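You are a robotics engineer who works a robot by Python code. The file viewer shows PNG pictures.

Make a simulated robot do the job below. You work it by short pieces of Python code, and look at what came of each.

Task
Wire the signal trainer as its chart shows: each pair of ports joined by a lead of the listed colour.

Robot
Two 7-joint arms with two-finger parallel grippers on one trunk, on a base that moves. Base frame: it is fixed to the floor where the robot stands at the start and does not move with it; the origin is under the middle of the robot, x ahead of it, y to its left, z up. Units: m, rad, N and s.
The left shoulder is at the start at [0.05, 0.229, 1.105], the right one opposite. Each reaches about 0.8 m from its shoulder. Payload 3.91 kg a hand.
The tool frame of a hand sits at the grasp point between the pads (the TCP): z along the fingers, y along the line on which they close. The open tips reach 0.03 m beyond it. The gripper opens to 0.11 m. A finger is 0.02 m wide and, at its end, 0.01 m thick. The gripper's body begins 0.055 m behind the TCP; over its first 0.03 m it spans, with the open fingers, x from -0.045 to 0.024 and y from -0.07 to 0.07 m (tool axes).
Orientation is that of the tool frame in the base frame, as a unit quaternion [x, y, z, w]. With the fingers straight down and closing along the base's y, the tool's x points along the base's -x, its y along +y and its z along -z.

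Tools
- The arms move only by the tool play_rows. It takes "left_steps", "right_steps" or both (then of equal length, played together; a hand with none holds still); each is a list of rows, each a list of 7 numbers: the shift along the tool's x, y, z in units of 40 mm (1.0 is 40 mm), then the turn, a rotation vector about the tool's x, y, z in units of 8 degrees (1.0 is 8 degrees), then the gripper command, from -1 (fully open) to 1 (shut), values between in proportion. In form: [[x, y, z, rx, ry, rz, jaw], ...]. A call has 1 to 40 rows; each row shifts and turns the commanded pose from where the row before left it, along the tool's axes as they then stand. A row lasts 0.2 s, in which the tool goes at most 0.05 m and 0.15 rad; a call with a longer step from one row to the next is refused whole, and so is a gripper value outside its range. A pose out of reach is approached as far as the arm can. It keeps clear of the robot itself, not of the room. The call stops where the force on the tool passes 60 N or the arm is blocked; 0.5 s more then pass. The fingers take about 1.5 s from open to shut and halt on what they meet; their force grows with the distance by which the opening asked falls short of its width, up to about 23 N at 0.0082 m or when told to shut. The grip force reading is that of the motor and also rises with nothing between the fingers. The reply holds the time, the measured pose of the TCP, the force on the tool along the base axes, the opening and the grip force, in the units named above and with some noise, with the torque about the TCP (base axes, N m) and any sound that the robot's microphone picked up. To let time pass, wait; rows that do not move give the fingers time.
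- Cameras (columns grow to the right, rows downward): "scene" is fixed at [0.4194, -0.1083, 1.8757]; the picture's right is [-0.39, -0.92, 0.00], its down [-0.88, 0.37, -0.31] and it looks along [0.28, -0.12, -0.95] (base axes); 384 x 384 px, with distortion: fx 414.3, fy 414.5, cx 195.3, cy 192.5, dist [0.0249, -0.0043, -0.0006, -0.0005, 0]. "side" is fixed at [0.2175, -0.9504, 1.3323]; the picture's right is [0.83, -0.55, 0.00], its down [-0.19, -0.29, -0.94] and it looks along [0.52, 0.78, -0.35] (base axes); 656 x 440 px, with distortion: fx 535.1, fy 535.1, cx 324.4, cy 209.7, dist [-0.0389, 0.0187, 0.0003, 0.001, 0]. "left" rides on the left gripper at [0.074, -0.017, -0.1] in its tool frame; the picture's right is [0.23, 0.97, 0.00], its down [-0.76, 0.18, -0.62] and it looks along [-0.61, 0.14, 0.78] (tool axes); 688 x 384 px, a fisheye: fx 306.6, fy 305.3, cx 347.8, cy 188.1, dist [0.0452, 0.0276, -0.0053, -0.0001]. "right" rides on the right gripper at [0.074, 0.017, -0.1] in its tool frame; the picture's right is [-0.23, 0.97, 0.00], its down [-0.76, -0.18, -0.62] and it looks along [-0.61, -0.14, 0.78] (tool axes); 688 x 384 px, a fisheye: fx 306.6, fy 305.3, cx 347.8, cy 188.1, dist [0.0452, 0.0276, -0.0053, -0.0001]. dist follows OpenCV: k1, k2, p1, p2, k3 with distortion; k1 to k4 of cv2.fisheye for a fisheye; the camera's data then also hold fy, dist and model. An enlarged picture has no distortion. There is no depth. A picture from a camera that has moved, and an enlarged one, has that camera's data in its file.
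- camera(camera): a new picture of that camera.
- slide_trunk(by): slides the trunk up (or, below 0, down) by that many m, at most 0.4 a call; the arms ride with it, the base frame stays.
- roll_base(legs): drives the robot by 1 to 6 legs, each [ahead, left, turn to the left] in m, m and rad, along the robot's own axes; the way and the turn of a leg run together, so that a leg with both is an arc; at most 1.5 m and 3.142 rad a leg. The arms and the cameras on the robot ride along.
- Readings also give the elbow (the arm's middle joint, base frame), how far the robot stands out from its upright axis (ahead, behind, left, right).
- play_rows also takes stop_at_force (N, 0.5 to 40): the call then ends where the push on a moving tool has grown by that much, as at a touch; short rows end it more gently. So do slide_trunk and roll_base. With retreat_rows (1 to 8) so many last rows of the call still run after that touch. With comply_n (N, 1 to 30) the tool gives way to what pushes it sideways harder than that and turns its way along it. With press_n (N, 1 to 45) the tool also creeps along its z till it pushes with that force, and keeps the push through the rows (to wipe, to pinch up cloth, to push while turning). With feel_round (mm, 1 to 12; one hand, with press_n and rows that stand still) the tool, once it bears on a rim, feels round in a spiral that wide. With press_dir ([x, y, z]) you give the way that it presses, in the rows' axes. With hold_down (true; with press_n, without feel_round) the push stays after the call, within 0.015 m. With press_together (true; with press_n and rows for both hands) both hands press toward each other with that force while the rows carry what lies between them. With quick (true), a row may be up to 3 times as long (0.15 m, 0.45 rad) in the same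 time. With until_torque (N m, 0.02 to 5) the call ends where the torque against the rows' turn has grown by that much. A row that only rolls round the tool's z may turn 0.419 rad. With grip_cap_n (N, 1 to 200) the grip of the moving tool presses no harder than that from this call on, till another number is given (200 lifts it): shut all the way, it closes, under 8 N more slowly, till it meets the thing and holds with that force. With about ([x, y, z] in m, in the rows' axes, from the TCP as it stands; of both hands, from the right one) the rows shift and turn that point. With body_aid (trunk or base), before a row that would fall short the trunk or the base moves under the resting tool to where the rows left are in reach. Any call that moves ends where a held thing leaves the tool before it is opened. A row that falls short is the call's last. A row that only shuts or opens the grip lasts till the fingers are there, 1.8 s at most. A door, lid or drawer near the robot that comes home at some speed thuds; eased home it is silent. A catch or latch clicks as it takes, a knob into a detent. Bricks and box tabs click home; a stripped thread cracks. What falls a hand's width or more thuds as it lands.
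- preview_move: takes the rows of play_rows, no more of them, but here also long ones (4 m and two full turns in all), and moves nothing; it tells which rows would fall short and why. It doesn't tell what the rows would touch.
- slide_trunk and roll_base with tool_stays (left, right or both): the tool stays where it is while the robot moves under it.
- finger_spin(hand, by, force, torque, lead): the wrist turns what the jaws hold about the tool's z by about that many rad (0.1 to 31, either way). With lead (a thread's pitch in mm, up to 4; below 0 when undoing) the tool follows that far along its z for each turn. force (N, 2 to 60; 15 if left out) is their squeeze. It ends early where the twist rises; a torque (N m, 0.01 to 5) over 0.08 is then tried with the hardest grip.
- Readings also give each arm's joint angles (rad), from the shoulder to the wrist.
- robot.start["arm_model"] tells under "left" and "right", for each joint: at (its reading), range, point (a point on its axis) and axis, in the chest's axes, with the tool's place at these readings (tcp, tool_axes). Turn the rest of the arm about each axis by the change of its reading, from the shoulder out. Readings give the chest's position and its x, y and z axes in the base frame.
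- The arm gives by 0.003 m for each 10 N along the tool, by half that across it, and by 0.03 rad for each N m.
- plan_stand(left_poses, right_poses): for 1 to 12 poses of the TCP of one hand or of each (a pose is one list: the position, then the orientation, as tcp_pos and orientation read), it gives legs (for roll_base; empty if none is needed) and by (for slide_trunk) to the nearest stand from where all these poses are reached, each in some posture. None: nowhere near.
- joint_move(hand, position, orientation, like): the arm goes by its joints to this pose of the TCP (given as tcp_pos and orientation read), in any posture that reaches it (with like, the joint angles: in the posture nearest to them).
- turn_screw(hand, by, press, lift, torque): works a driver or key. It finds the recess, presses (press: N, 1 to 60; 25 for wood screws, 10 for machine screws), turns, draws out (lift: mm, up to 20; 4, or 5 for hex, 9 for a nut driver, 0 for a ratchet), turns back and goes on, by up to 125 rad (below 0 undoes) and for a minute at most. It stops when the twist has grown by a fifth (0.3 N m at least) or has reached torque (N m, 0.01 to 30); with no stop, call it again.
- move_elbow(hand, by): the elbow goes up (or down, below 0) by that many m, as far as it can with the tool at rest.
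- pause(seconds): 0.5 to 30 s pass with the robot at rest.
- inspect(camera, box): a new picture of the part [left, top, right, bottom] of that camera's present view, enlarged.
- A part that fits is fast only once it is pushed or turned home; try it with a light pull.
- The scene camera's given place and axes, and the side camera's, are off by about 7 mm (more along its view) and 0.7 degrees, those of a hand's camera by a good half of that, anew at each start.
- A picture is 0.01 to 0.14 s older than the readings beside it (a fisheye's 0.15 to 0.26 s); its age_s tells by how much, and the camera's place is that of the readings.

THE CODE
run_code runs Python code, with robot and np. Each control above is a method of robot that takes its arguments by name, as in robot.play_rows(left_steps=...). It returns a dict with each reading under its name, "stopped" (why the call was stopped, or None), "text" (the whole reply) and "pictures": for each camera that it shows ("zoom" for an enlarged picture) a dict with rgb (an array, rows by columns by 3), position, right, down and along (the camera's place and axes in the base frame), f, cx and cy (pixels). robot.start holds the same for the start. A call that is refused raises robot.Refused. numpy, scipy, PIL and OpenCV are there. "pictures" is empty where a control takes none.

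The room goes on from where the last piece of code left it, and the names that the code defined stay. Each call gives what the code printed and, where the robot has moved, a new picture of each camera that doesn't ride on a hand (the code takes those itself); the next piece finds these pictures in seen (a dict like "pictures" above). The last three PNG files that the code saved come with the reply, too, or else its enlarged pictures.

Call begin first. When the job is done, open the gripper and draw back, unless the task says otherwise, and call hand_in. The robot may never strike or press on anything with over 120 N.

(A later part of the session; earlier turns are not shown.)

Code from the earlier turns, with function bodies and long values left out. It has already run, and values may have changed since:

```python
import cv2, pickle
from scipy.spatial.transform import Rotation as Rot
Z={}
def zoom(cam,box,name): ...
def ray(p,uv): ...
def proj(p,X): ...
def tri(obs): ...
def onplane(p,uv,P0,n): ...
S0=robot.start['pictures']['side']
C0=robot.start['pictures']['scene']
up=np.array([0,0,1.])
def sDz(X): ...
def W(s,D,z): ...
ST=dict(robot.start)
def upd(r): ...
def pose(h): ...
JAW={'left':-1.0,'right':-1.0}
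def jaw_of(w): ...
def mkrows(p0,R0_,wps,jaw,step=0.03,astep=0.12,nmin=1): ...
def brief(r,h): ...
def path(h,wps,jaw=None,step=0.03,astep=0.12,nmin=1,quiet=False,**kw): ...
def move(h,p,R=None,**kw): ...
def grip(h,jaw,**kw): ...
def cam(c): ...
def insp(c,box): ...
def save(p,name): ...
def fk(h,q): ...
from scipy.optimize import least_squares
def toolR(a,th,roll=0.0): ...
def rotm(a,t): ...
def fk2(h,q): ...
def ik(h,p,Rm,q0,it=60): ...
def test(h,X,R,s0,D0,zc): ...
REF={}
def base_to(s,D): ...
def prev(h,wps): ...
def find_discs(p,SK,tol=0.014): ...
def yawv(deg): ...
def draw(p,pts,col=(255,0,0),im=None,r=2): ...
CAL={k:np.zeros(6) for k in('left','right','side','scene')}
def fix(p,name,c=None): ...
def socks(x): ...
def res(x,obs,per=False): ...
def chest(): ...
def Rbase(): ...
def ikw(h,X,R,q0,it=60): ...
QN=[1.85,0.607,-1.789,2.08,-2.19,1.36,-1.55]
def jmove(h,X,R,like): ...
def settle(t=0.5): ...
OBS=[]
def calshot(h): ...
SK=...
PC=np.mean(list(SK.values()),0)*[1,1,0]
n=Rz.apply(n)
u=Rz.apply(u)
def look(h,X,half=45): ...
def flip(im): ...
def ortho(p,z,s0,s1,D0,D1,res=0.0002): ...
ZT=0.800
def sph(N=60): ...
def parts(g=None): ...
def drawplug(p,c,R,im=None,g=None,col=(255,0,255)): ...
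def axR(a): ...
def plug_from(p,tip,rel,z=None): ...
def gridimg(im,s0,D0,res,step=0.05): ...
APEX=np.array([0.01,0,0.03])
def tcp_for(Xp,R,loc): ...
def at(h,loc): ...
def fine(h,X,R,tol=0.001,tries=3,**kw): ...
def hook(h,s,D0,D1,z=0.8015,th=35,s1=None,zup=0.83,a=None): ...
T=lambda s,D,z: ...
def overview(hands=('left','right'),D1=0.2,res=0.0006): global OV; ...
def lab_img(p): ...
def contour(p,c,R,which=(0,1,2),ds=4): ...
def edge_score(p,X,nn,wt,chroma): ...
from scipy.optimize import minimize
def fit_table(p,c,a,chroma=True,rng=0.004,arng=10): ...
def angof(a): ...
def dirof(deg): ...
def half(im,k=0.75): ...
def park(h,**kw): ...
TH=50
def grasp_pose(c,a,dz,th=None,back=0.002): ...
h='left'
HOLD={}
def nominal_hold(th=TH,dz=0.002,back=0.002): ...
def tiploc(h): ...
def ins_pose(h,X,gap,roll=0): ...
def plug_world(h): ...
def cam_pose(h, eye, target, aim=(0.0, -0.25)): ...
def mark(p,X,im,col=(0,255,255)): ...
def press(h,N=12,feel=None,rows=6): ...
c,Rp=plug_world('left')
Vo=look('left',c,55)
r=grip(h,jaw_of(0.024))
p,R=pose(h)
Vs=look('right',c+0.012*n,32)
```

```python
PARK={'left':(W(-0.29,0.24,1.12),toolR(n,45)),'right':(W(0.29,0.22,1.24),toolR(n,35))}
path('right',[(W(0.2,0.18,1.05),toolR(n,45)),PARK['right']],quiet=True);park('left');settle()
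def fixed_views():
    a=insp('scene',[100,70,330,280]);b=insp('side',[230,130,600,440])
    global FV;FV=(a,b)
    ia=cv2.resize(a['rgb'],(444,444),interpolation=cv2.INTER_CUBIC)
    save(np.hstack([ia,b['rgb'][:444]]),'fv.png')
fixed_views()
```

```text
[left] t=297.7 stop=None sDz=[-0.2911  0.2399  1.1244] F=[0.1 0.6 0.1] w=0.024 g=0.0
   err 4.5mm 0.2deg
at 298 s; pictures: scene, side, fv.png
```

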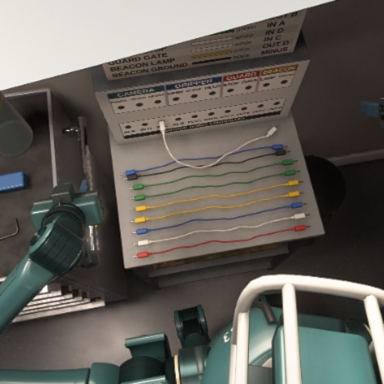

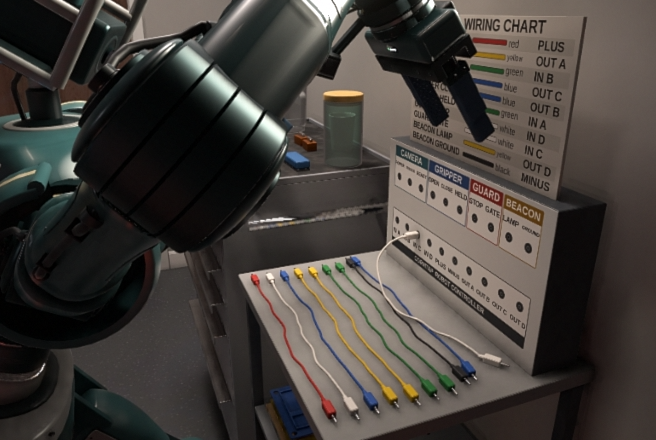

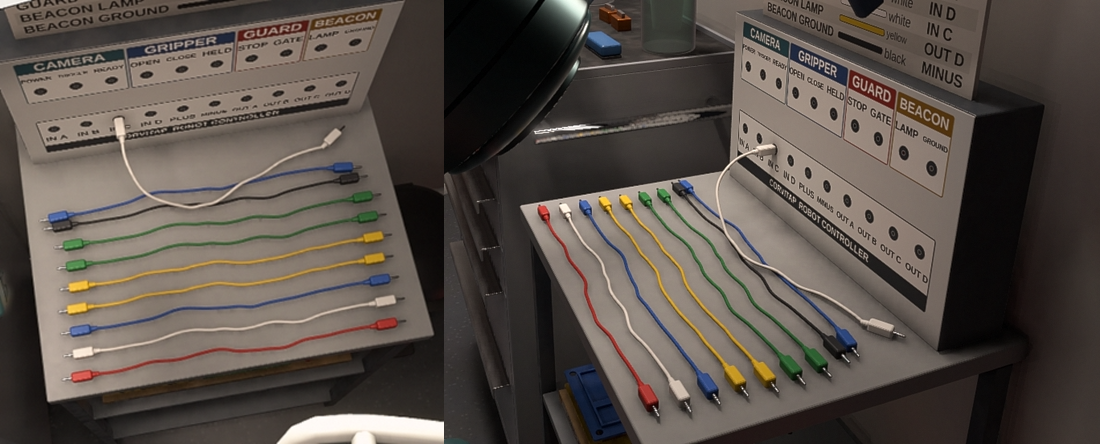

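```python
def coarse(p,c,ang,chroma,rng=0.012,arng=40,col=None):
    g=np.log(cv2.GaussianBlur(p['rgb'].astype(np.float32),(0,0),2.0)+8)
    c=np.array([c[0],c[1],ZT+0.0065]);gr=np.arange(-rng,rng+1e-9,0.0006);A,B=[z.ravel() for z in np.meshgrid(gr,gr)]
    C=c+np.outer(A,u)+np.outer(B,n);sh=proj(p,C)-proj(p,c);best=(-1,)
    def S(q):
        q=q.astype(np.float32);return cv2.remap(g,q[...,0],q[...,1],cv2.INTER_LINEAR,borderMode=cv2.BORDER_REPLICATE)
    for da in np.arange(-arng,arng+.1,4):
        a=dirof(ang+da);_,uv,nn,wt,_=contour(p,c,axR(a),ds=8)
        keep=wt>0.15;uv,nn,wt=uv[keep],nn[keep],wt[keep]
        q=uv[None]+sh[:,None]
        I=S(q-4*nn);d=I-S(q+4*nn);lum=d.mean(2);ch=d-lum[...,None]
        if col in CHR: sc=np.clip(ch@CHR[col],-0.2,0.5)+0.15*np.minimum(np.abs(lum),0.3)
        elif col=='black': sc=np.clip(-lum,-0.1,0.4)
        else: sc=np.clip(lum,-0.05,0.25)+0.3*np.minimum(np.abs(lum),0.25)
        sc=sc@wt/wt.sum();i=int(np.argmax(sc))
        if sc[i]>best[0]: best=(sc[i],C[i],a)
    return best
CHR={k:np.array(v)/np.linalg.norm(v) for k,v in dict(red=[2,-1,-1],green=[-1.2,1.6,-0.4],blue=[-1.2,-0.1,1.3],yellow=[1,0.6,-1.6]).items()}
def fit_table(p,c,a,col):
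    ang0=angof(a);c=np.array([c[0],c[1],ZT+0.0065]);chroma=col in CHR
    mk=lambda v:(c+np.array([v[0],v[1],0])*0.001,axR(dirof(ang0+2*v[2])))
    Xl,_,nn,wt,_=contour(p,*mk(np.zeros(3)))
    def f(v):
        cc,R=mk(v);return -edge_score(p,cc+R.apply(Xl),nn,wt,chroma)
    o=minimize(f,np.zeros(3),method='Nelder-Mead',options=dict(initial_simplex=np.vstack([np.zeros(3),np.eye(3)*.3]),xatol=.02,fatol=1e-5))
    cc,R=mk(o.x);return cc,R.apply([1,0,0]),-o.fun
def locate(h,s,D,ang,col,rng=0.012,arng=40,hf=62):
    settle(0.8);V=look(h,W(s,D,0.8065),hf)
    sc,c,a=coarse(V,W(s,D,0),ang,col in CHR,rng,arng,col);c,a,s2=fit_table(V,c,a,col)
    print(col,'plug at',sDz(c),'angle %.1f score %.2f %.2f'%(angof(a),sc,s2));return c,a,V
h='right'
path(h,[(W(0.22,0.16,1.05),toolR(n,20)),(W(0.19,0.10,0.91),toolR(n,0))],jaw=-1,quiet=True)
cR,aR,V=locate(h,0.198,0.04,50,'white')
save(flip(half(drawplug(V,cR,axR(aR)))),'a.png')
```

```text
[right] t=301.2 stop=None sDz=[0.1925 0.0963 0.9123] F=[ 0.9 -0.1  0.3] w=0.1102 g=0.2
   err 5.0mm 0.5deg
white plug at [0.192  0.0344 0.8065] angle 55.0 score 0.28 0.33
at 302 s; pictures: scene, side, a.png
```

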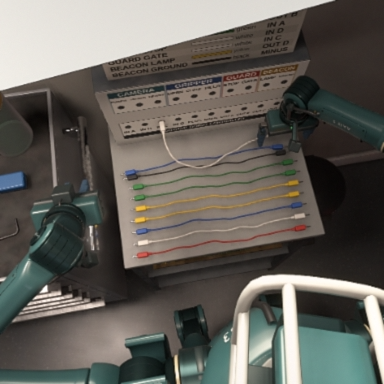

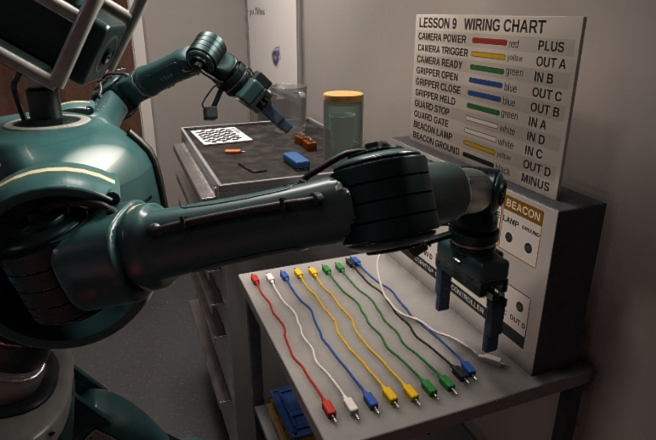

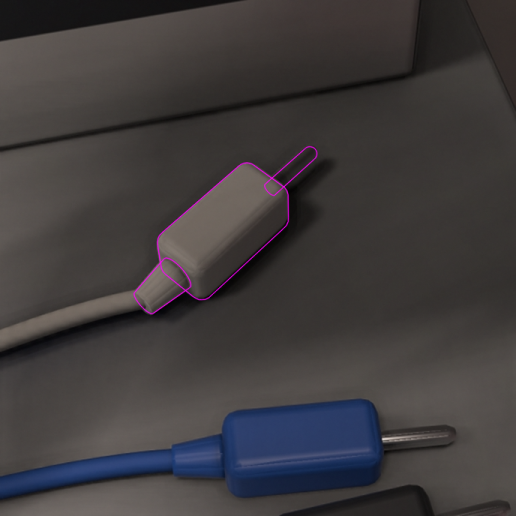

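```python
def boxpts(x,y,z): return np.array([[a,b,c] for a in x for b in y for c in z])
def grip_pts(w):
    return np.vstack([boxpts((-.024,.024),(-.064,.064),(-.055,-.095)),boxpts((-.045,-.024),(-.018,.018),(-.055,-.09)),boxpts((.06,.089),(-.034,.034),(-.101,)),boxpts((.104,),(-.034,.034),(-.118,)),boxpts((-.05,.05),(-.04,.04),(-.12,-.2)),boxpts((-.01,.01),(-w/2-.015,w/2+.015),(0.0,-.055))])
def clearance(X,R,w=0.03):
    P=sDz(X+R.apply(grip_pts(w)));return round(P[:,1].min(),4),round(P[:,2].min()-ZT,4)
def pick(h,c,a,ga=None,w=0.023,via=(),th=None,zhi=0.06,back=0.002):
    th=th or TH;ag=a if ga is None else dirof(ga)
    X,R=grasp_pose(c,ag,0.0,th,back);cl=clearance(X,R,w);print('clearance panel, table',cl);assert cl[0]>0.006
    r=path(h,list(via)+[grasp_pose(c,ag,zhi,th,back)],jaw=jaw_of(w),quiet=True)
    assert np.linalg.norm(pose(h)[0]-grasp_pose(c,ag,zhi,th,back)[0])<0.01 and (pose(h)[1].inv()*R).magnitude()<0.05,'short'
    e=fine(h,*grasp_pose(c,ag,0.019,th,back),tol=0.0011,tries=4)
    r=move(h,*grasp_pose(c,ag,-0.005,th,back),step=0.002,stop_at_force=3,quiet=True);zt=at(h,APEX)[2]
    print('touch',sDz(at(h,APEX)),'off',(at(h,APEX)-(c-back*ag))[:2]*1000)
    assert r['stopped'] and zt<ZT+0.0042,'touch high'
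    return close(h,c,th,zt)
def close(h,c,th,zt):
    grip(h,jaw_of(0.015));grip(h,1);w=ST[h+'_width'];p,R=pose(h);A=at(h,APEX)
    a=R.apply([0,0,1])*[1,1,0];a/=np.linalg.norm(a)
    dz=max(0,A[2]-zt)+0.0005;bk=(c-A)@a
    HOLD[h]=nominal_hold(th,dz,bk);print('held: width',w,'force',ST[h+'_grip_force'],'dz %.1f back %.1f'%(dz*1000,bk*1000))
    assert 0.0105<w<0.0135,'width'
    move(h,p+0.035*up,R,step=0.01,quiet=True)
MOUNT={}
for hh in('left','right'):
    o=[q for q in OBS if q['h']==hh]
    MOUNT[hh]=(np.mean([q['R'].inv().apply(q['pic']['position']-q['p']) for q in o],0),Rot.concatenate([q['R'].inv()*Rot.from_matrix(np.stack([q['pic'][k] for k in('right','down','along')],1)) for q in o]).mean())
def tool_of(h,raw):
    R=Rot.from_matrix(np.stack([raw[k] for k in('right','down','along')],1))*MOUNT[h][1].inv();return raw['position']-R.apply(MOUNT[h][0]),R
def sock_off(h,K):
    P=fix(cam(h),h);d=find_discs(P,{k:v for k,v in SK.items() if abs(k[1]-K[1])<=3 and (k[0]==K[0] or abs(k[1]-K[1])<=1)},0.006)
    o=np.array([onplane(P,v[0],PC,n)-SK[k] for k,v in d.items()])
    if len(o)==0: print('no sockets seen');return np.zeros(3),P
    wt=np.array([1/(0.05+np.linalg.norm(SK[k]-SK[K]))**2 for k in d]);m=np.median(o,0);ok=np.linalg.norm(o-m,axis=1)<0.0015
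    if ok.sum()==0: ok[:]=True
    off=(o[ok]*wt[ok,None]).sum(0)/wt[ok].sum();print('socket offset s,z mm',np.round([off@u*1000,off[2]*1000],1),'from',int(ok.sum()),'of',len(o));return off,P
def inhand(h,col,apply=True):
    raw=cam(h);P=fix(raw,h);p,R=tool_of(h,raw);c0=proj(P,p+R.apply(HOLD[h][0]))
    raw=insp(h,[c0[0]-58,c0[1]-58,c0[0]+58,c0[1]+58]);V=fix(raw,h);p,R=tool_of(h,raw)
    c=p+R.apply(HOLD[h][0]);Rp=R*HOLD[h][1];Xl,uv,nn,wt,idx=contour(V,c,Rp,which=(0,))
    G=[(y,z) for y in np.arange(-1.5,1.51,.15) for z in np.arange(-3,3.01,.15)]
    sc=[edge_score(V,c+Rp.apply(Xl+[0,y/1000,z/1000]),nn,wt,col in CHR)-0.003*(y*y+0.5*z*z) for y,z in G]
    y,z=G[int(np.argmax(sc))];print('in-hand shift left,up mm %.1f %.1f'%(y,z))
    d=np.array([0,y,z])/1000
    if apply: HOLD[h]=(HOLD[h][0]+HOLD[h][1].apply(d),HOLD[h][1])
    return V,drawplug(V,c+Rp.apply(d),Rp)
pick(h,cR,aR,ga=48,w=0.025,via=[(W(0.18,0.10,0.92),toolR(dirof(25),35))])
K=('U',7)
path(h,[ins_pose(h,SK[K]+0.04*u-0.08*up,0.06),ins_pose(h,SK[K],0.03),ins_pose(h,SK[K],0.012)],step=0.015,astep=0.08);settle(0.8)
off,P=sock_off(h,K);V,im=inhand(h,'white')
save(flip(np.hstack([half(mark(V,SK[K]+off,im),384/688),P['rgb']])),'a.png')
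```

```text
clearance panel, table (np.float64(0.0171), np.float64(0.0193))
[right] t=310.0 stop=stopped in row 12 (right hand): the force on the tool changed by as much as was asked; the commanded pose now lies on the row's line, as far along as the tool got sDz=[0.18   0.0468 0.8275] F=[-1.2 -0.2  0.1] w=0.0247 g=0.0
   err 5.9mm 0.4deg
touch [0.1925 0.0358 0.8006] off [-0.4325 -1.9782]
held: width 0.0119 force 23.2 dz 0.5 back 0.5
[right] t=316.7 stop=None sDz=[0.1109 0.0572 1.0191] F=[-0.1 -0.2  0.2] w=0.0119 g=23.4
   err 1.8mm 0.3deg
socket offset s,z mm [ 0.7 -0.7] from 5 of 5
in-hand shift left,up mm -1.5 -3.0
at 318 s; pictures: scene, side, a.png
```

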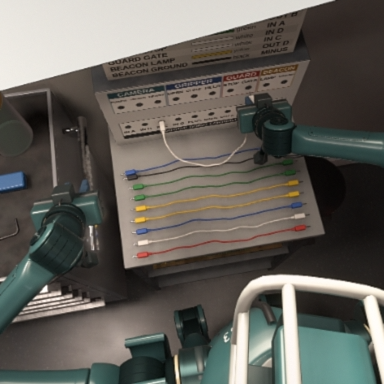

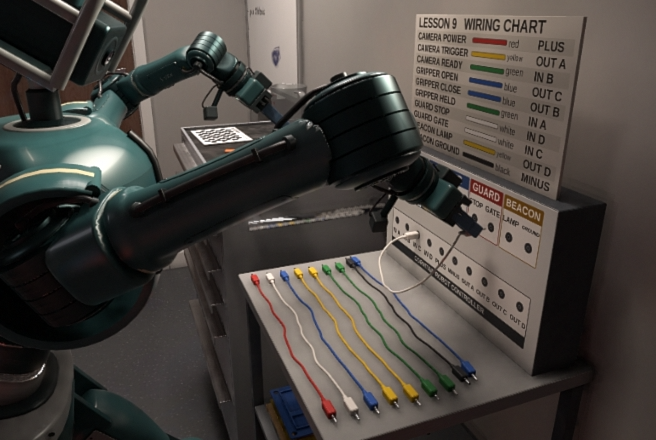

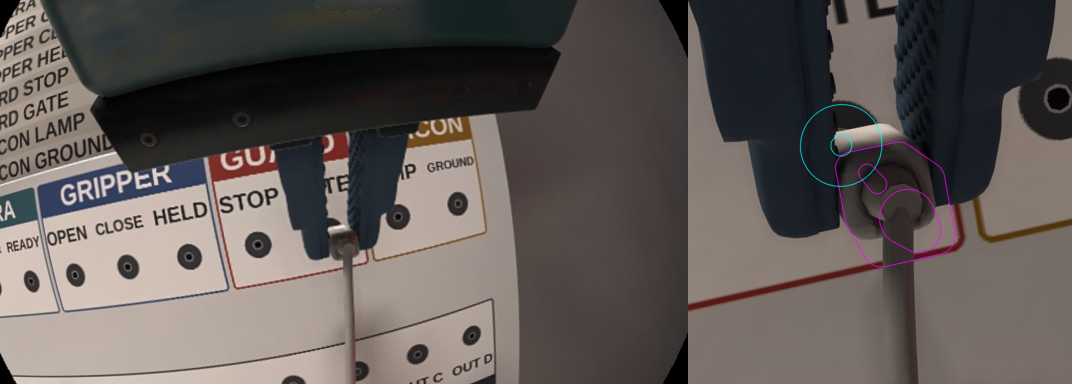

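```python
HOLD[h]=(HOLD[h][0]-HOLD[h][1].apply([0,-0.0015,-0.003]),HOLD[h][1])
def heard(r): return [l for l in r['text'].split('\n') if l.startswith('heard')]
def depth(h): return -sDz(at(h,tiploc(h)))[1]
def press(h,N=12,feel=None,rows=6):
    p,R=pose(h);d=R.inv().apply(n);kw=dict(feel_round=feel) if feel else {}
    r=upd(robot.play_rows(**{h+'_steps':[[0,0,0,0,0,0,JAW[h]]]*rows},press_n=N,press_dir=[float(v) for v in d],**kw))
    print(' press',N,(r['stopped'] or '')[:90],'tip',sDz(at(h,tiploc(h))),'F',np.array(r[h+'_wrist_force']),heard(r));return r
def insert(h,K,off,roll=0):
    X=SK[K]+off
    e=fine(h,*ins_pose(h,X,0.005,roll),tol=0.0008,tries=4,step=0.004);print(' aim err s,z',np.round([e@u*1000,e[2]*1000],1))
    r=move(h,*ins_pose(h,X,-0.016,roll),step=0.002,stop_at_force=4,quiet=True);d0=depth(h);snap=bool(heard(r))
    if d0<-0.003: print('STOPPED EARLY');return False
    r=press(h,12,feel=3.5);snap|=bool(heard(r))
    if depth(h)<0.005 and depth(h)-d0<0.004: print('NOT IN');return False
    r=press(h,13,rows=9);snap|=bool(heard(r))
    if not snap: r=press(h,17,rows=8);snap|=bool(heard(r))
    print(' sank %.1f mm, snap'%((depth(h)-d0)*1000),snap)
    press(h,1,rows=6);return snap
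def release(h,w=0.024):
    p,R=pose(h);d=depth(h);r=upd(robot.play_rows(**{h+'_steps':mkrows(p,R,[(p-0.004*n,R)],1.0,0.001)},stop_at_force=2.5));print(' pull test: moved %.1f mm'%((d-depth(h))*1000),bool(r['stopped']))
    grip(h,jaw_of(w));p,R=pose(h);z=R.apply([0,0,1])
    r=path(h,[(p-0.045*z,R),(p-0.11*z-0.03*n,R)],step=0.008,stop_at_force=6,quiet=True);return r
ok=insert(h,K,off)
if ok:
    release(h);park(h);settle();fixed_views()
```

```text
aim err s,z [-0.3  0.5]
[right] t=321.2 stop=stopped in row 5 (right hand): the force on the tool changed by as much as was asked; the commanded pose now lies on the row's line, as far along as the tool got sDz=[0.1088 0.0455 1.0199] F=[-1.7  0.3  0.7] w=0.0119 g=22.5
   err 17.0mm 0.3deg
 press 12 stopped in row 6 (right hand): it sank and bears again, or is held from two sides; the com tip [ 0.1095 -0.0112  1.0002] F [-0.9  1.2  1.8] ['heard: snap']
 press 13  tip [ 0.1095 -0.0121  0.9992] F [-14.6   1.7   1.2] []
 sank 13.1 mm, snap True
 press 1  tip [ 0.1095 -0.0122  0.9991] F [-0.2  1.   1.4] []
 pull test: moved 0.1 mm True
at 339 s; pictures: scene, side, fv.png
```

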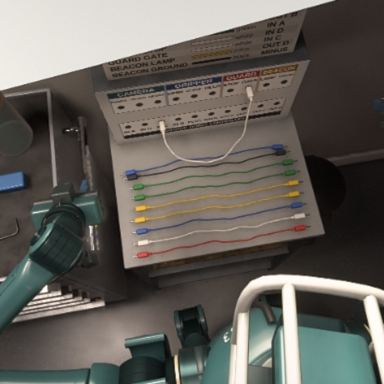

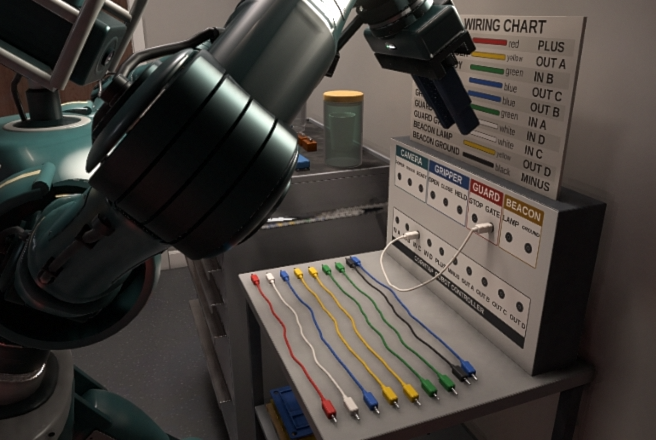

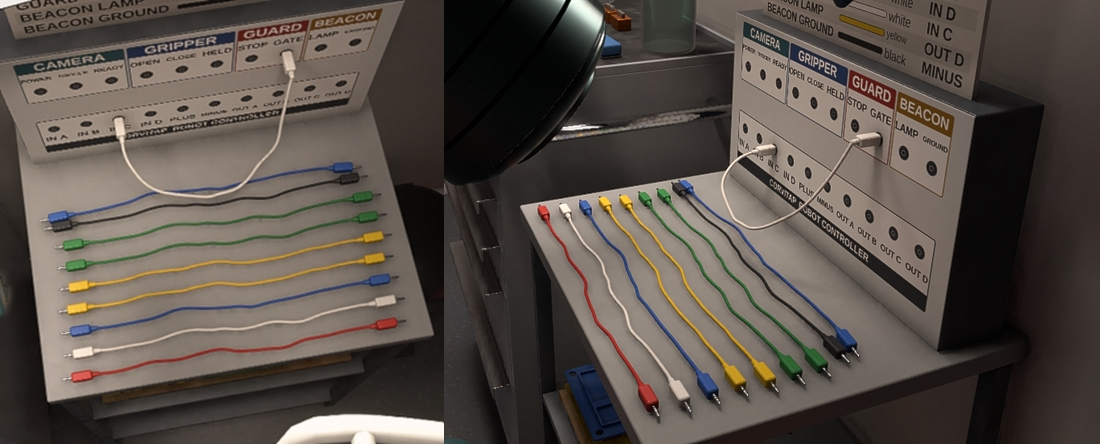

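```python
def cal_fixed(name,pics,extra):
    for tol,sh in((0.018,None),(0.006,None)):
        D=[(p,find_discs(fix(p,name),SKs if tol>0.01 else SK,tol)) for p in pics]
        def f(c):
            o=[(np.atleast_2d(proj(fix(p,name,c),[SK[k] for k in d]))-np.array([v[0] for v in d.values()])).ravel()/p['f']*1000 for p,d in D if d]
            o+=[(proj(fix(p,name,c),X)-uv)/p['f']*1000*0.7 for p,uv,X in extra]
            return np.r_[np.concatenate(o),c[:3]/0.008*.3,c[3:]/0.012*.3]
        o=least_squares(f,CAL[name],x_scale=0.001,loss='soft_l1');CAL[name]=o.x
    print(name,[len(d) for p,d in D],o.x,o.fun.std())
SKs={k:v+0.012*u+0.006*up-0.005*n for k,v in SK.items()}
cal_fixed('side',[REF[f'side{i}'] for i in range(4)],[(Z['s1'],(159,388),W(0.2305,0.3175,0.8065)),(Z['s2'],(49,237),W(-0.2435,0.321,0.8065))])
cal_fixed('scene',[REF[f'scene{i}'] for i in range(3)],[(Z['sc'],(82,328),W(-0.217,0.321,0.8095)),(Z['sc'],(336,284),W(0.204,0.3175,0.8095))])
fs,fd=fix(FV[0],'scene'),fix(FV[1],'side');k=384/444
side_poly=np.array([(752,153),(735,165),(724,185),(724,205),(735,220),(760,227),(785,221),(805,205),(822,183),(838,160),(853,143)],float)-[444,0]
from scipy.interpolate import interp1d
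sp=interp1d(np.arange(len(side_poly)),side_poly,axis=0)(np.linspace(0,len(side_poly)-1,200))
for uv in [(128,165),(150,188),(195,197),(235,192),(258,165),(277,140),(286,115),(291,85)]:
    best=min((tri([(fs,np.array(uv)*k),(fd,q)]) for q in sp),key=lambda t:t[1][0]);print(uv,sDz(best[0]),round(best[1][0],4))
```

```text
side [8, 5, 11, 5] [-0.0022  0.0025  0.0105  0.0006 -0.0011  0.0013] 0.2803107275022102
scene [8, 9, 6] [ 0.0003  0.0008  0.0072  0.0035 -0.0167 -0.0092] 0.33011539518425426
(128, 165) [-0.107   0.0636  0.8867] 0.0004
(150, 188) [-0.083   0.0931  0.8658] 0.0001
(195, 197) [-0.0262  0.1226  0.8807] 0.0
(235, 192) [0.0283 0.1219 0.874 ] 0.0001
(258, 165) [0.0642 0.0942 0.8871] 0.0001
(277, 140) [0.0901 0.0779 0.9196] 0.0002
(286, 115) [0.1016 0.062  0.9547] 0.0003
(291, 85) [0.1085 0.0405 0.9911] 0.0001
at 339 s; pictures: none, as the robot has not moved
```

```python
def over(h,s,D,z=0.915,jaw=-1,**kw):
    p,R=pose(h);wp=[]
    if p[2]>1.0: wp.append((W(s,max(D+0.04,0.17),1.02),toolR(n,20)))
    return path(h,wp+[(W(s,D,z),toolR(n,0))],jaw=jaw,quiet=True,**kw)
over('left',-0.215,0.14);over('right',0.21,0.14)
bl,abl,V1=locate('left',-0.221,0.088,-90,'blue',0.006,16);kl,akl,_=locate('left',-0.217,0.105,-90,'black',0.005,12)
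br,abr,V2=locate('right',0.196,0.083,98,'blue',0.006,16);kr,akr,_=locate('right',0.203,0.103,90,'black',0.005,12)
save(np.hstack([flip(half(drawplug(V1,kl,axR(akl),drawplug(V1,bl,axR(abl))),.6)),flip(half(drawplug(V2,kr,axR(akr),drawplug(V2,br,axR(abr))),.6))]),'a.png')
for c,a in((bl,abl),(kl,akl),(br,abr),(kr,akr)): print(sDz(c+a*0.0135),sDz(c+a*0.0275))
```

```text
[right] t=344.2 stop=None sDz=[0.2108 0.1377 0.9179] F=[-0.7 -0.6  0.5] w=0.1097 g=0.1
   err 3.8mm 0.5deg
blue plug at [-0.2182  0.0905  0.8065] angle -93.7 score 0.29 0.43
black plug at [-0.2144  0.1045  0.8065] angle -92.0 score 0.20 0.45
blue plug at [0.1953 0.0837 0.8065] angle 98.5 score 0.34 0.44
black plug at [0.2001 0.1021 0.8065] angle 91.0 score 0.22 0.35
[-0.2317  0.0914  0.8065] [-0.2456  0.0923  0.8065]
[-0.2279  0.105   0.8065] [-0.2419  0.1055  0.8065]
[0.2087 0.0857 0.8065] [0.2225 0.0878 0.8065]
[0.2136 0.1023 0.8065] [0.2276 0.1025 0.8065]
at 347 s; pictures: scene, side, a.png
```

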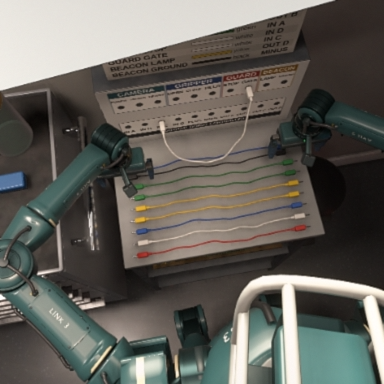

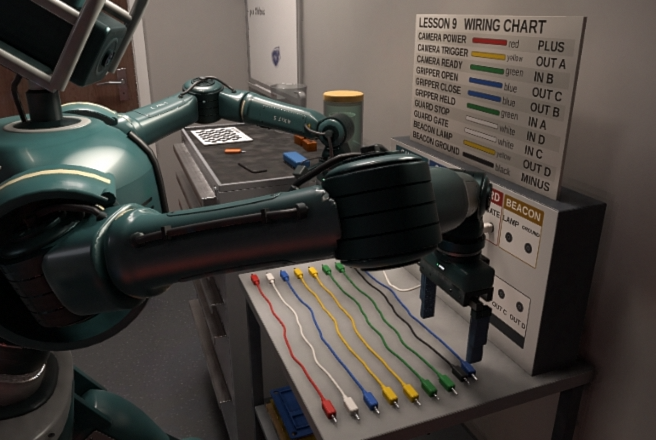

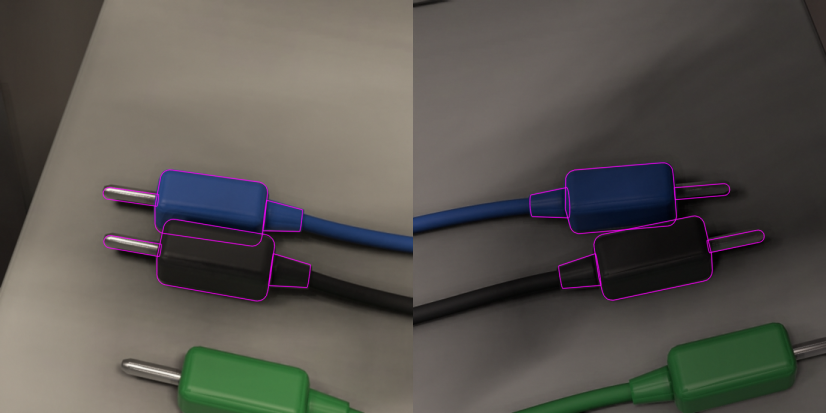

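```python
s0,c0=fix(S0,'side'),fix(C0,'scene')
for a,b in [((249,226),(95,249)),((385,207),(82,117))]:
    X,e=tri([(s0,a),(c0,b)]);print(sDz(X),e)
print(sDz(tri([(s0,(218,186)),(c0,(62,272))])[0]),'jar',sDz(tri([(s0,(343,165)),(c0,(15,135))])[0]))
print(sDz(tri([(s0,(238,274)),(c0,(125,268))])[0]),sDz(onplane(c0,(325,233),[0,0,.8],up)))
```

```text
[-0.3149  0.302   0.8859] [0.0007679657662527464, 0.0007679657662527618]
[-0.3171 -0.043   0.8888] [0.011113671022839219, 0.011113671022839153]
[-0.3713  0.356   0.9672] jar [-0.464   0.0117  0.9582]
[-0.2625  0.3441  0.8008] [0.2643 0.3422 0.8   ]
at 347 s; pictures: none, as the robot has not moved
```

```python
def nudge(h,pts,R,zup=0.835):
    T=lambda s,D,z:tcp_for(W(s,D,z),R,APEX)
    s,D,z=pts[0];print('left-most s of body',sDz(T(s,D,z)+R.apply(grip_pts(0)))[:,0].min())
    move(h,T(s,D,0.87),R,quiet=True,jaw=1);grip(h,1)
    fine(h,T(s,D,z+0.016),R,tol=0.001,tries=4)
    r=move(h,T(s,D,z),R,step=0.003,stop_at_force=5,quiet=True);a0=sDz(at(h,APEX))
    r=path(h,[(T(*q),R) for q in pts[1:]],step=0.004,stop_at_force=8,quiet=True);a1=sDz(at(h,APEX))
    s,D,z=pts[-1];move(h,T(s,D+0.003,zup),R,quiet=True,step=0.015);print(h,'nudge',a0,a1)
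move('left',W(-0.21,0.14,0.93),toolR(dirof(-12),25),jaw=1,quiet=True)
nudge('left',[(-0.2425,0.099,0.8035),(-0.241,0.080,0.8035),(-0.232,0.058,0.8035)],toolR(dirof(-12),45))
move('right',W(0.22,0.14,0.93),toolR(n,25),jaw=1,quiet=True)
nudge('right',[(0.226,0.0955,0.8035),(0.223,0.080,0.8035),(0.212,0.056,0.8035)],toolR(n,45))
move('left',W(-0.21,0.12,0.90),toolR(n,25),quiet=True);move('right',W(0.21,0.12,0.90),toolR(n,25),quiet=True)
over('left',-0.21,0.13);over('right',0.21,0.13)
bl,abl,V1=locate('left',-0.212,0.075,-60,'blue',0.016,40)
br,abr,V2=locate('right',0.19,0.07,55,'blue',0.016,40)
save(np.hstack([flip(half(drawplug(V1,bl,axR(abl)),.6)),flip(half(drawplug(V2,br,axR(abr)),.6))]),'a.png')
```

```text
left-most s of body -0.29760364235723846
left nudge [-0.2428  0.0993  0.8062] [-0.2333  0.0598  0.8021]
left-most s of body 0.162
[right] t=362.5 stop=None sDz=[0.2289 0.1083 0.848 ] F=[-0.3 -0.4  0.4] w=0.0 g=15.4
   err 3.1mm 0.4deg
[right] t=364.8 stop=stopped in row 6 (right hand): the force on the tool changed by as much as was asked; the commanded pose now lies on the row's line, as far along as the tool got sDz=[0.2234 0.1093 0.8378] F=[-0.2 -0.3 -0.1] w=0.0 g=15.9
   err 6.5mm 0.2deg
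[right] t=366.4 stop=stopped in row 5 (right hand): the force on the tool changed by as much as was asked; the commanded pose now lies on the row's line, as far along as the tool got sDz=[0.2234 0.0995 0.8351] F=[-1.1  0.4  0. ] w=0.0 g=16.1
   err 31.7mm 0.2deg
right nudge [0.2235 0.0953 0.8095] [0.2234 0.0853 0.8069]
blue plug at [-0.1982  0.0607  0.8065] angle -59.1 score 0.13 0.16
blue plug at [0.2051 0.071  0.8065] angle 87.3 score 0.36 0.47
at 374 s; pictures: scene, side, a.png
```

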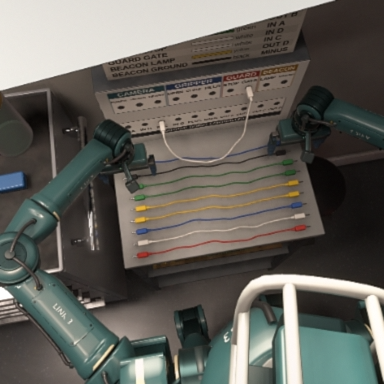

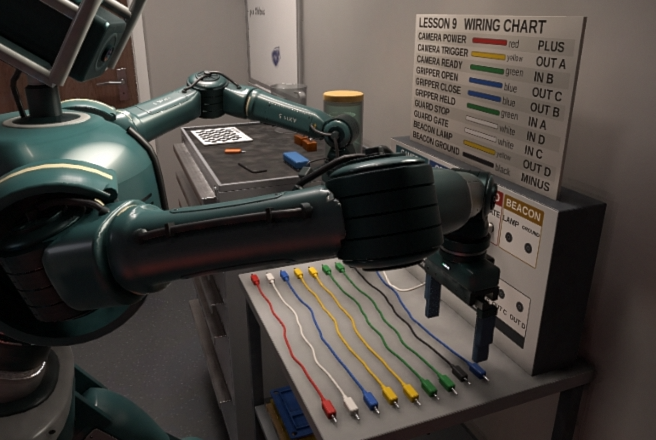

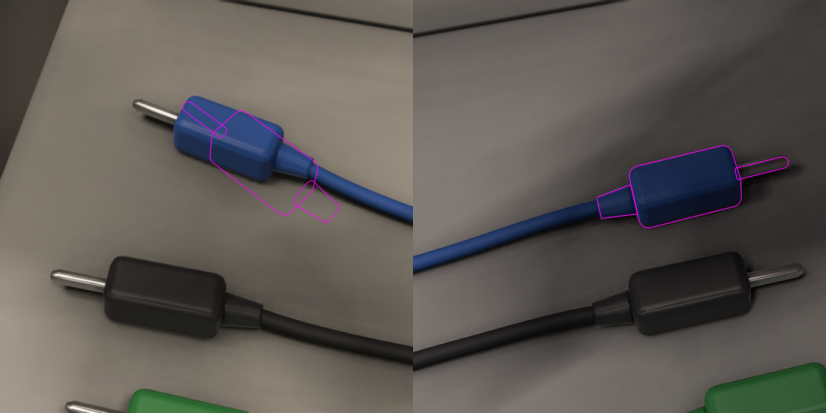

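```python
bl,abl,V1=locate('left',-0.215,0.055,-78,'blue',0.008,16)
move('right',W(0.22,0.13,0.92),toolR(n,25),jaw=1,quiet=True)
nudge('right',[(0.231,0.082,0.803),(0.228,0.062,0.803),(0.216,0.042,0.803)],toolR(n,45))
move('right',W(0.21,0.12,0.90),toolR(n,25),quiet=True);over('right',0.21,0.12)
br,abr,V2=locate('right',0.2,0.052,60,'blue',0.014,40)
save(np.hstack([flip(half(drawplug(V1,bl,axR(abl)),.5)),flip(half(drawplug(V2,br,axR(abr)),.5))]),'a.png')
HOLD['left']=HOLD['right']=nominal_hold()
for nm,hh,P_ in [('R->U4','right',ins_pose('right',SK[('U',4)],0)),('R->U2','right',ins_pose('right',SK[('U',2)],-0.01)),('R->U0','right',ins_pose('right',SK[('U',0)],-0.01)),('L->L7','left',ins_pose('left',SK[('L',7)],-0.013)),('L->L8','left',ins_pose('left',SK[('L',8)],-0.013)),('L->L9','left',ins_pose('left',SK[('L',9)],-0.013)),('Rpick left','right',grasp_pose(bl,dirof(-48),0))]:
    print(nm,ikw(hh,*P_,QN))
```

```text
blue plug at [-0.2083  0.0552  0.8065] angle -78.5 score 0.41 0.54
[right] t=376.3 stop=None sDz=[0.2161 0.129  0.9215] F=[-0.2  1.2  0. ] w=0.0099 g=0.0
   err 4.3mm 0.4deg
left-most s of body 0.16700000000000004
[right] t=377.3 stop=None sDz=[0.2344 0.0979 0.8979] F=[-0.5 -0.4 -0.3] w=0.0001 g=19.0
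   err 3.8mm 0.3deg
[right] t=384.1 stop=None sDz=[0.2132 0.0568 0.83  ] F=[ 0.2  0.6 -0.7] w=0.0001 g=18.6
   err 3.1mm 0.2deg
right nudge [0.2317 0.0819 0.8027] [0.2132 0.0427 0.8017]
[right] t=386.0 stop=None sDz=[0.2112 0.1207 0.8962] F=[-0.1  0.5 -0.1] w=0.0001 g=18.1
   err 4.0mm 0.4deg
blue plug at [0.1875 0.0403 0.8065] angle 68.2 score 0.36 0.51
R->U4 (array([ 1.8262,  0.0788, -1.7884,  1.3685, -2.1551,  1.2242, -1.6866]), np.float64(4.573134560618264e-16), np.float64(0.4801887875341777))
R->U2 (array([ 1.7898, -0.2334, -1.7817,  0.9746, -2.1006,  1.1988, -1.7718]), np.float64(2.533249280348192e-16), np.float64(0.16806523175577376))
R->U0 (array([ 1.7218, -0.4014, -1.7287,  0.5961, -2.1285,  1.205 , -1.8738]), np.float64(0.18046437934432533), np.float64(0.0))
L->L7 (array([ 1.6238, -0.1129, -1.8702,  1.1163, -2.2957,  1.1354, -1.6059]), np.float64(1.4071790815466238e-16), np.float64(0.2885113802582695))
L->L8 (array([ 1.6011, -0.274 , -1.8753,  0.9063, -2.2506,  1.1136, -1.6575]), np.float64(3.588294105700361e-16), np.float64(0.1274479241426511))
L->L9 (array([ 1.5361, -0.4014, -1.8305,  0.6099, -2.2515,  1.0851, -1.7729]), np.float64(0.04751409415000174), np.float64(0.0))
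Rpick left (array([ 1.3888, -0.2488, -1.9023,  0.8109, -1.9455,  0.4192, -2.584 ]), np.float64(7.51978519598376e-13), np.float64(0.1526464701605104))
at 388 s; pictures: scene, side, a.png
```

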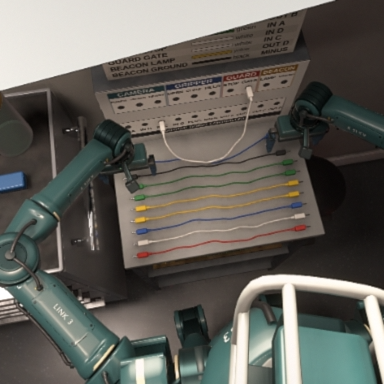

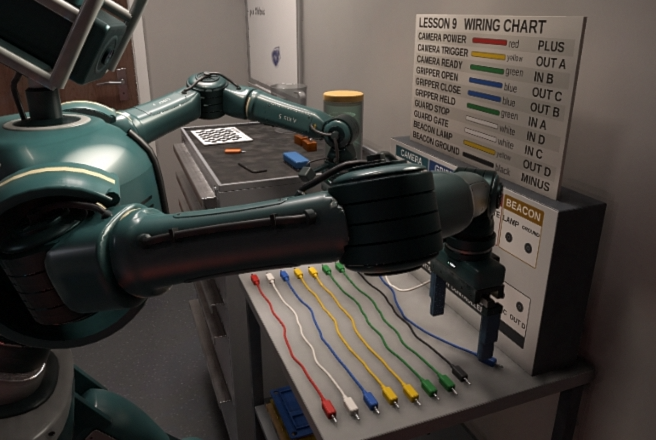

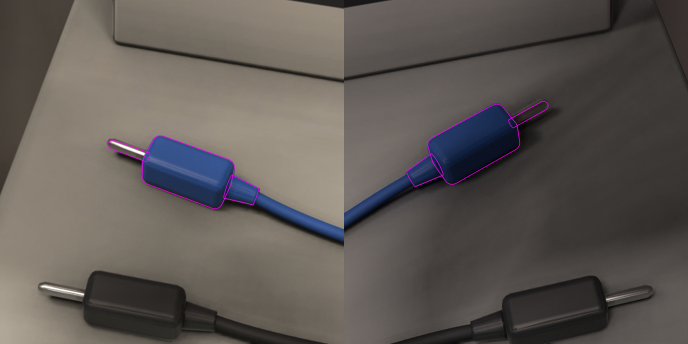

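```python
path('left',[(W(-0.22,0.2,0.98),toolR(n,20)),PARK['left']],quiet=True)
h='right'
pick(h,br,abr,ga=42,w=0.032,via=[(W(0.22,0.11,0.89),toolR(dirof(20),40))],zhi=0.035)
def carry(h,pts,roll=0,**kw):
    # pts: pin tip places (s,D,z); the pin ends up pointing at the panel
    return path(h,[ins_pose(h,W(*q),0,roll) for q in pts],step=0.014,astep=0.08,quiet=True,**kw)
def sk(K,ds=0,D=0,dz=0): q=sDz(SK[K]);return (q[0]+ds,D,q[2]+dz)
def check(h,K,col):
    settle(0.8);off,P=sock_off(h,K);V,im=inhand(h,col,apply=False)
    c,Rp=plug_world(h);im=mark(V,SK[K]+off,drawplug(V,c,Rp))
    save(flip(np.hstack([half(im,384/688),P['rgb']])),'a.png');return off
K=('U',4)
carry(h,[(0.20,0.08,0.86),(0.17,0.15,0.88),(0.10,0.15,0.97),sk(K,0,0.10),sk(K,0,0.012)])
off=check(h,K,'blue')
```

```text
[left] t=390.5 stop=None sDz=[-0.2881  0.243   1.1215] F=[ 0.2 -0.1 -0.2] w=0.1098 g=0.0
   err 3.9mm 0.4deg
clearance panel, table (np.float64(0.0285), np.float64(0.0193))
[right] t=397.1 stop=stopped in row 12 (right hand): the force on the tool changed by as much as was asked; the commanded pose now lies on the row's line, as far along as the tool got sDz=[0.1742 0.0529 0.8284] F=[0.  0.8 0.4] w=0.032 g=0.0
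   err 6.6mm 0.1deg
touch [0.1853 0.0406 0.8015] off [1.3007 0.6404]
held: width 0.012 force 22.6 dz 0.5 back 1.5
[right] t=399.7 stop=None sDz=[0.1731 0.0534 0.8601] F=[-0.4  0.8  0.1] w=0.012 g=23.1
   err 3.6mm 0.2deg
socket offset s,z mm [-0.   1.7] from 5 of 5
in-hand shift left,up mm 1.2 1.0
at 410 s; pictures: scene, side, a.png
```

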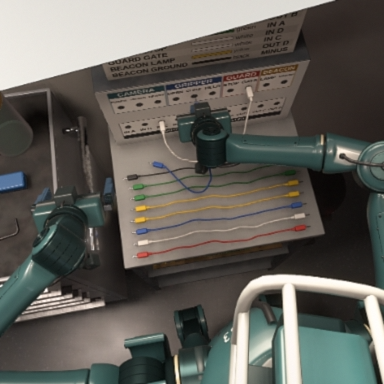

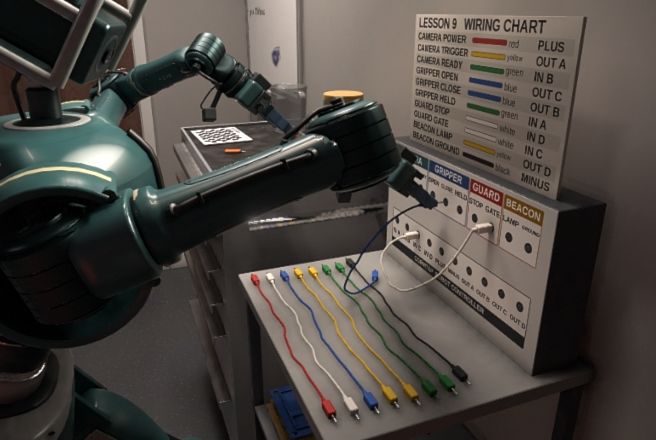

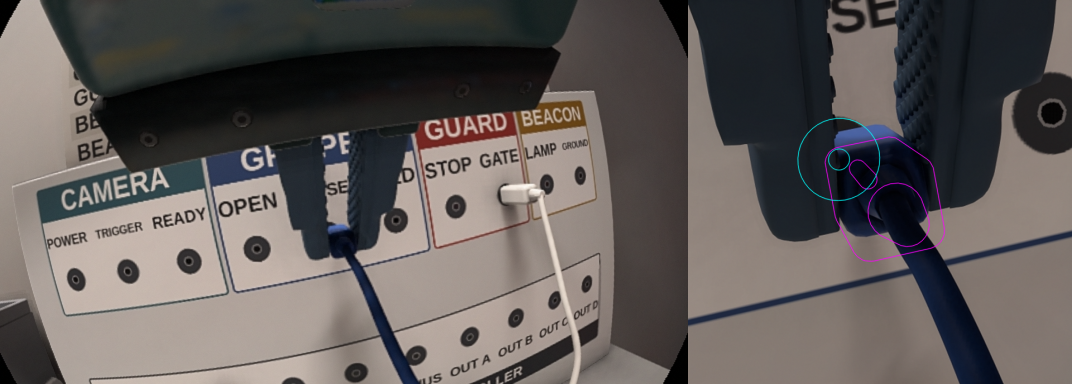

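```python
carry(h,[sk(K,0,0.10),(0.0,0.16,1.05),(0.02,0.19,1.15),(0.06,0.19,1.27)]);settle(1.0)
print(ST['right_joint angles'],sDz(ST['right_elbow']))
```

```text
[right] t=417.1 stop=None sDz=[0.0592 0.2333 1.294 ] F=[-0.2 -0.1 -0.7] w=0.012 g=23.0
   err 3.9mm 0.3deg
[2.386, 0.384, -1.426, 1.717, -1.607, 1.693, -1.819] [0.3417 0.413  1.3187]
at 418 s; pictures: scene, side
```

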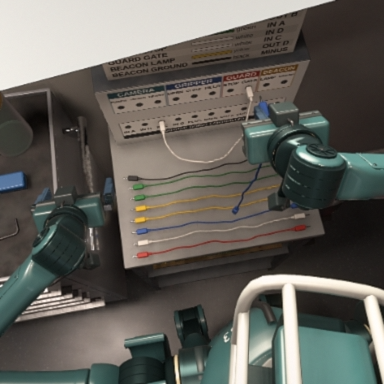

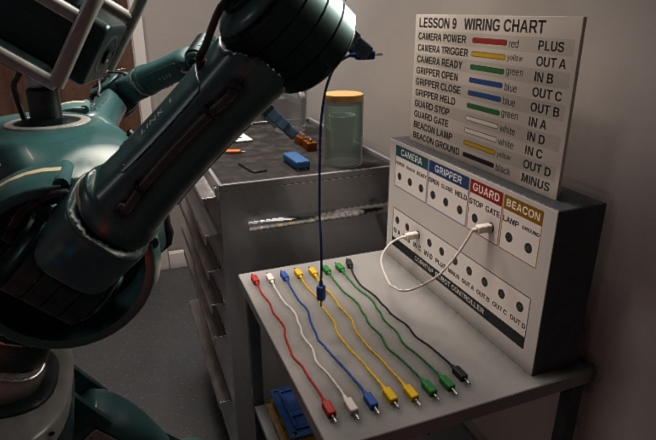

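```python
carry('right',[(0.33,0.13,1.27)])
h='left'
kl,akl=W(-0.2144,0.1045,0),dirof(-92)
over(h,-0.21,0.14)
kl,akl,V=locate(h,-0.2144,0.1045,-92,'black',0.008,20)
tip=sDz(kl+akl*0.024);print(tip)
move(h,W(-0.21,0.15,0.92),toolR(dirof(-12),25),jaw=1,quiet=True)
nudge(h,[(tip[0]-0.003,tip[1]+0.010,0.803),(tip[0]-0.002,tip[1]-0.008,0.803),(tip[0]+0.004,tip[1]-0.026,0.803)],toolR(dirof(-12),45))
move(h,W(-0.21,0.13,0.90),toolR(n,25),quiet=True);over(h,-0.21,0.13)
kl,akl,V=locate(h,-0.21,0.078,-78,'black',0.014,30)
save(flip(half(drawplug(V,kl,axR(akl)),.5)),'a.png')
```

```text
black plug at [-0.2125  0.1091  0.8065] angle -79.1 score 0.29 0.34
[-0.2361  0.1045  0.8065]
left-most s of body -0.2942072015408306
left nudge [-0.2375  0.1127  0.8044] [-0.2341  0.08    0.8031]
black plug at [-0.2101  0.0849  0.8065] angle -63.6 score 0.27 0.31
at 442 s; pictures: scene, side, a.png
```

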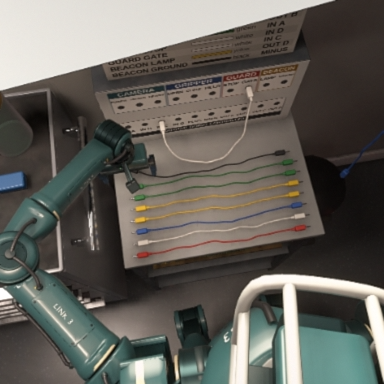

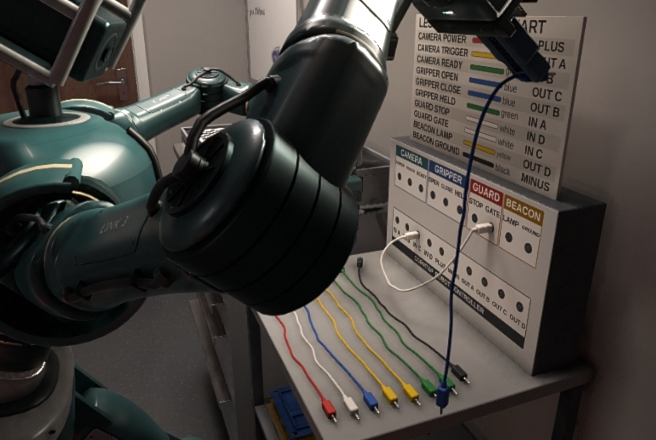

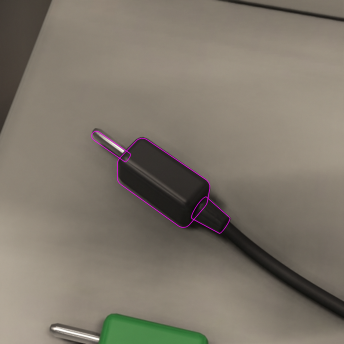

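```python
def check(h,K,col):
    settle(0.8);off,P=sock_off(h,K);V,im=inhand(h,col,apply=False)
    im=mark(V,SK[K]+off,im)
    save(flip(np.hstack([half(im,384/688),P['rgb']])),'a.png');return off
pick(h,kl,akl,ga=-46,w=0.028,via=[(W(-0.21,0.13,0.89),toolR(dirof(-25),40))],zhi=0.035)
K=('L',5)
carry(h,[(-0.21,0.10,0.86),(-0.16,0.15,0.90),(-0.04,0.14,0.94),sk(K,0,0.09,0.035),sk(K,0,0.04,0.015),sk(K,0,0.012)])
off=check(h,K,'black')
```

```text
clearance panel, table (np.float64(0.0703), np.float64(0.0193))
[left] t=449.7 stop=stopped in row 12 (left hand): the force on the tool changed by as much as was asked; the commanded pose now lies on the row's line, as far along as the tool got sDz=[-0.1978  0.0998  0.8283] F=[ 0.5 -0.3  0.9] w=0.0275 g=0.0
   err 6.8mm 0.2deg
touch [-0.2097  0.0884  0.8013] off [-1.857   1.5007]
held: width 0.0122 force 22.0 dz 0.6 back 2.9
[left] t=460.6 stop=None sDz=[0.0203 0.0613 0.9223] F=[0.8 0.4 0.1] w=0.0122 g=22.1
   err 3.3mm 0.3deg
socket offset s,z mm [0.6 0.1] from 4 of 4
in-hand shift left,up mm -0.2 0.6
at 461 s; pictures: scene, side, a.png
```

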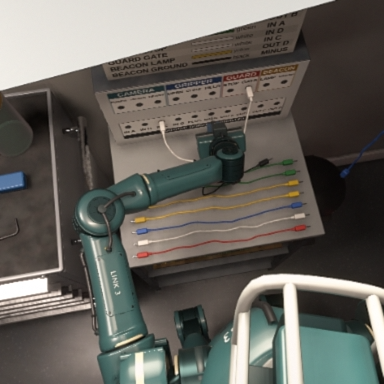

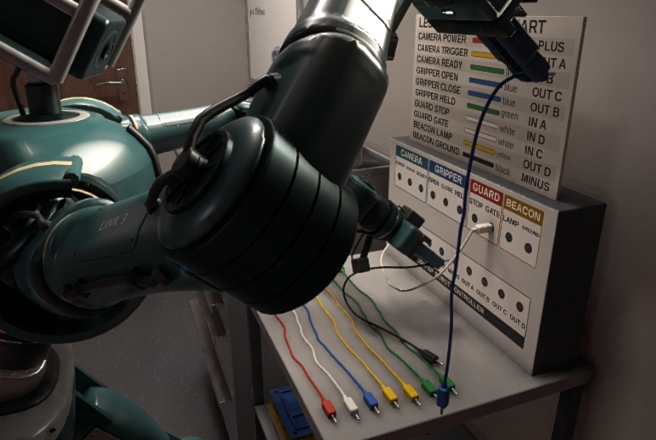

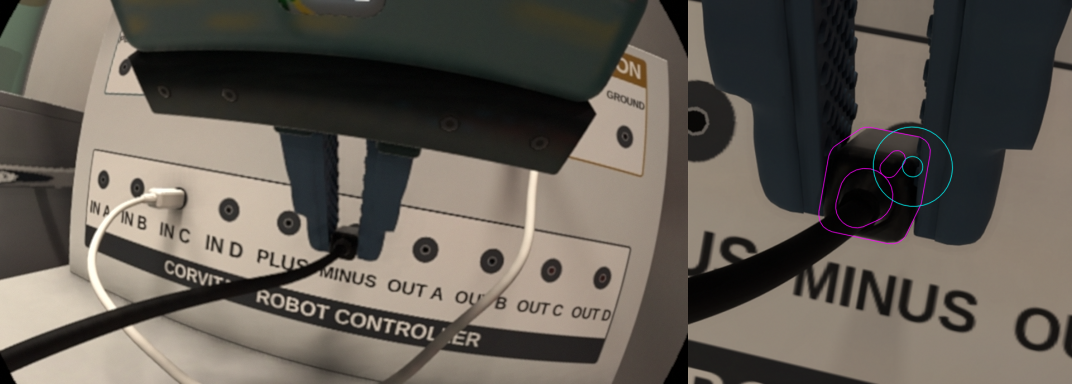

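```python
DONE=[('L',2),('U',7)]
def finish(h,K,off,roll=0,view=True):
    ok=insert(h,K,off,roll)
    if ok:
        DONE.append(K);release(h)
        if view: park(h);settle();fixed_views()
    return ok
def fixed_views():
    a=fix(insp('scene',[100,70,330,280]),'scene');b=fix(insp('side',[230,130,600,440]),'side')
    global FV;FV=(a,b);res=0.0009
    ia=gridimg(ortho(a,0.8065,-0.28,0.28,-0.05,0.35,res),-0.28,-0.05,res)
    save(np.hstack([ia[:444],b['rgb'][:444,:560]]),'fv.png')
finish(h,K,off)
```

```text
aim err s,z [ 0.1 -1.7]
[left] t=465.6 stop=stopped in row 6 (left hand): the force on the tool changed by as much as was asked; the commanded pose now lies on the row's line, as far along as the tool got sDz=[0.0219 0.0443 0.9201] F=[ 1.5 -0.1 -0.3] w=0.0122 g=22.5
   err 13.4mm 0.2deg
 press 12 stopped in row 6 (left hand): it sank and bears again, or is held from two sides; the comm tip [ 0.0211 -0.0106  0.8989] F [-2.2  3.2  2.6] ['heard: snap']
 press 13  tip [ 0.0209 -0.0106  0.8989] F [-12.8   7.2   2.7] []
 sank 8.0 mm, snap True
 press 1  tip [ 0.021  -0.0105  0.8988] F [-0.9  1.9  1.6] []
 pull test: moved -0.1 mm True
at 484 s; pictures: scene, side, fv.png
```

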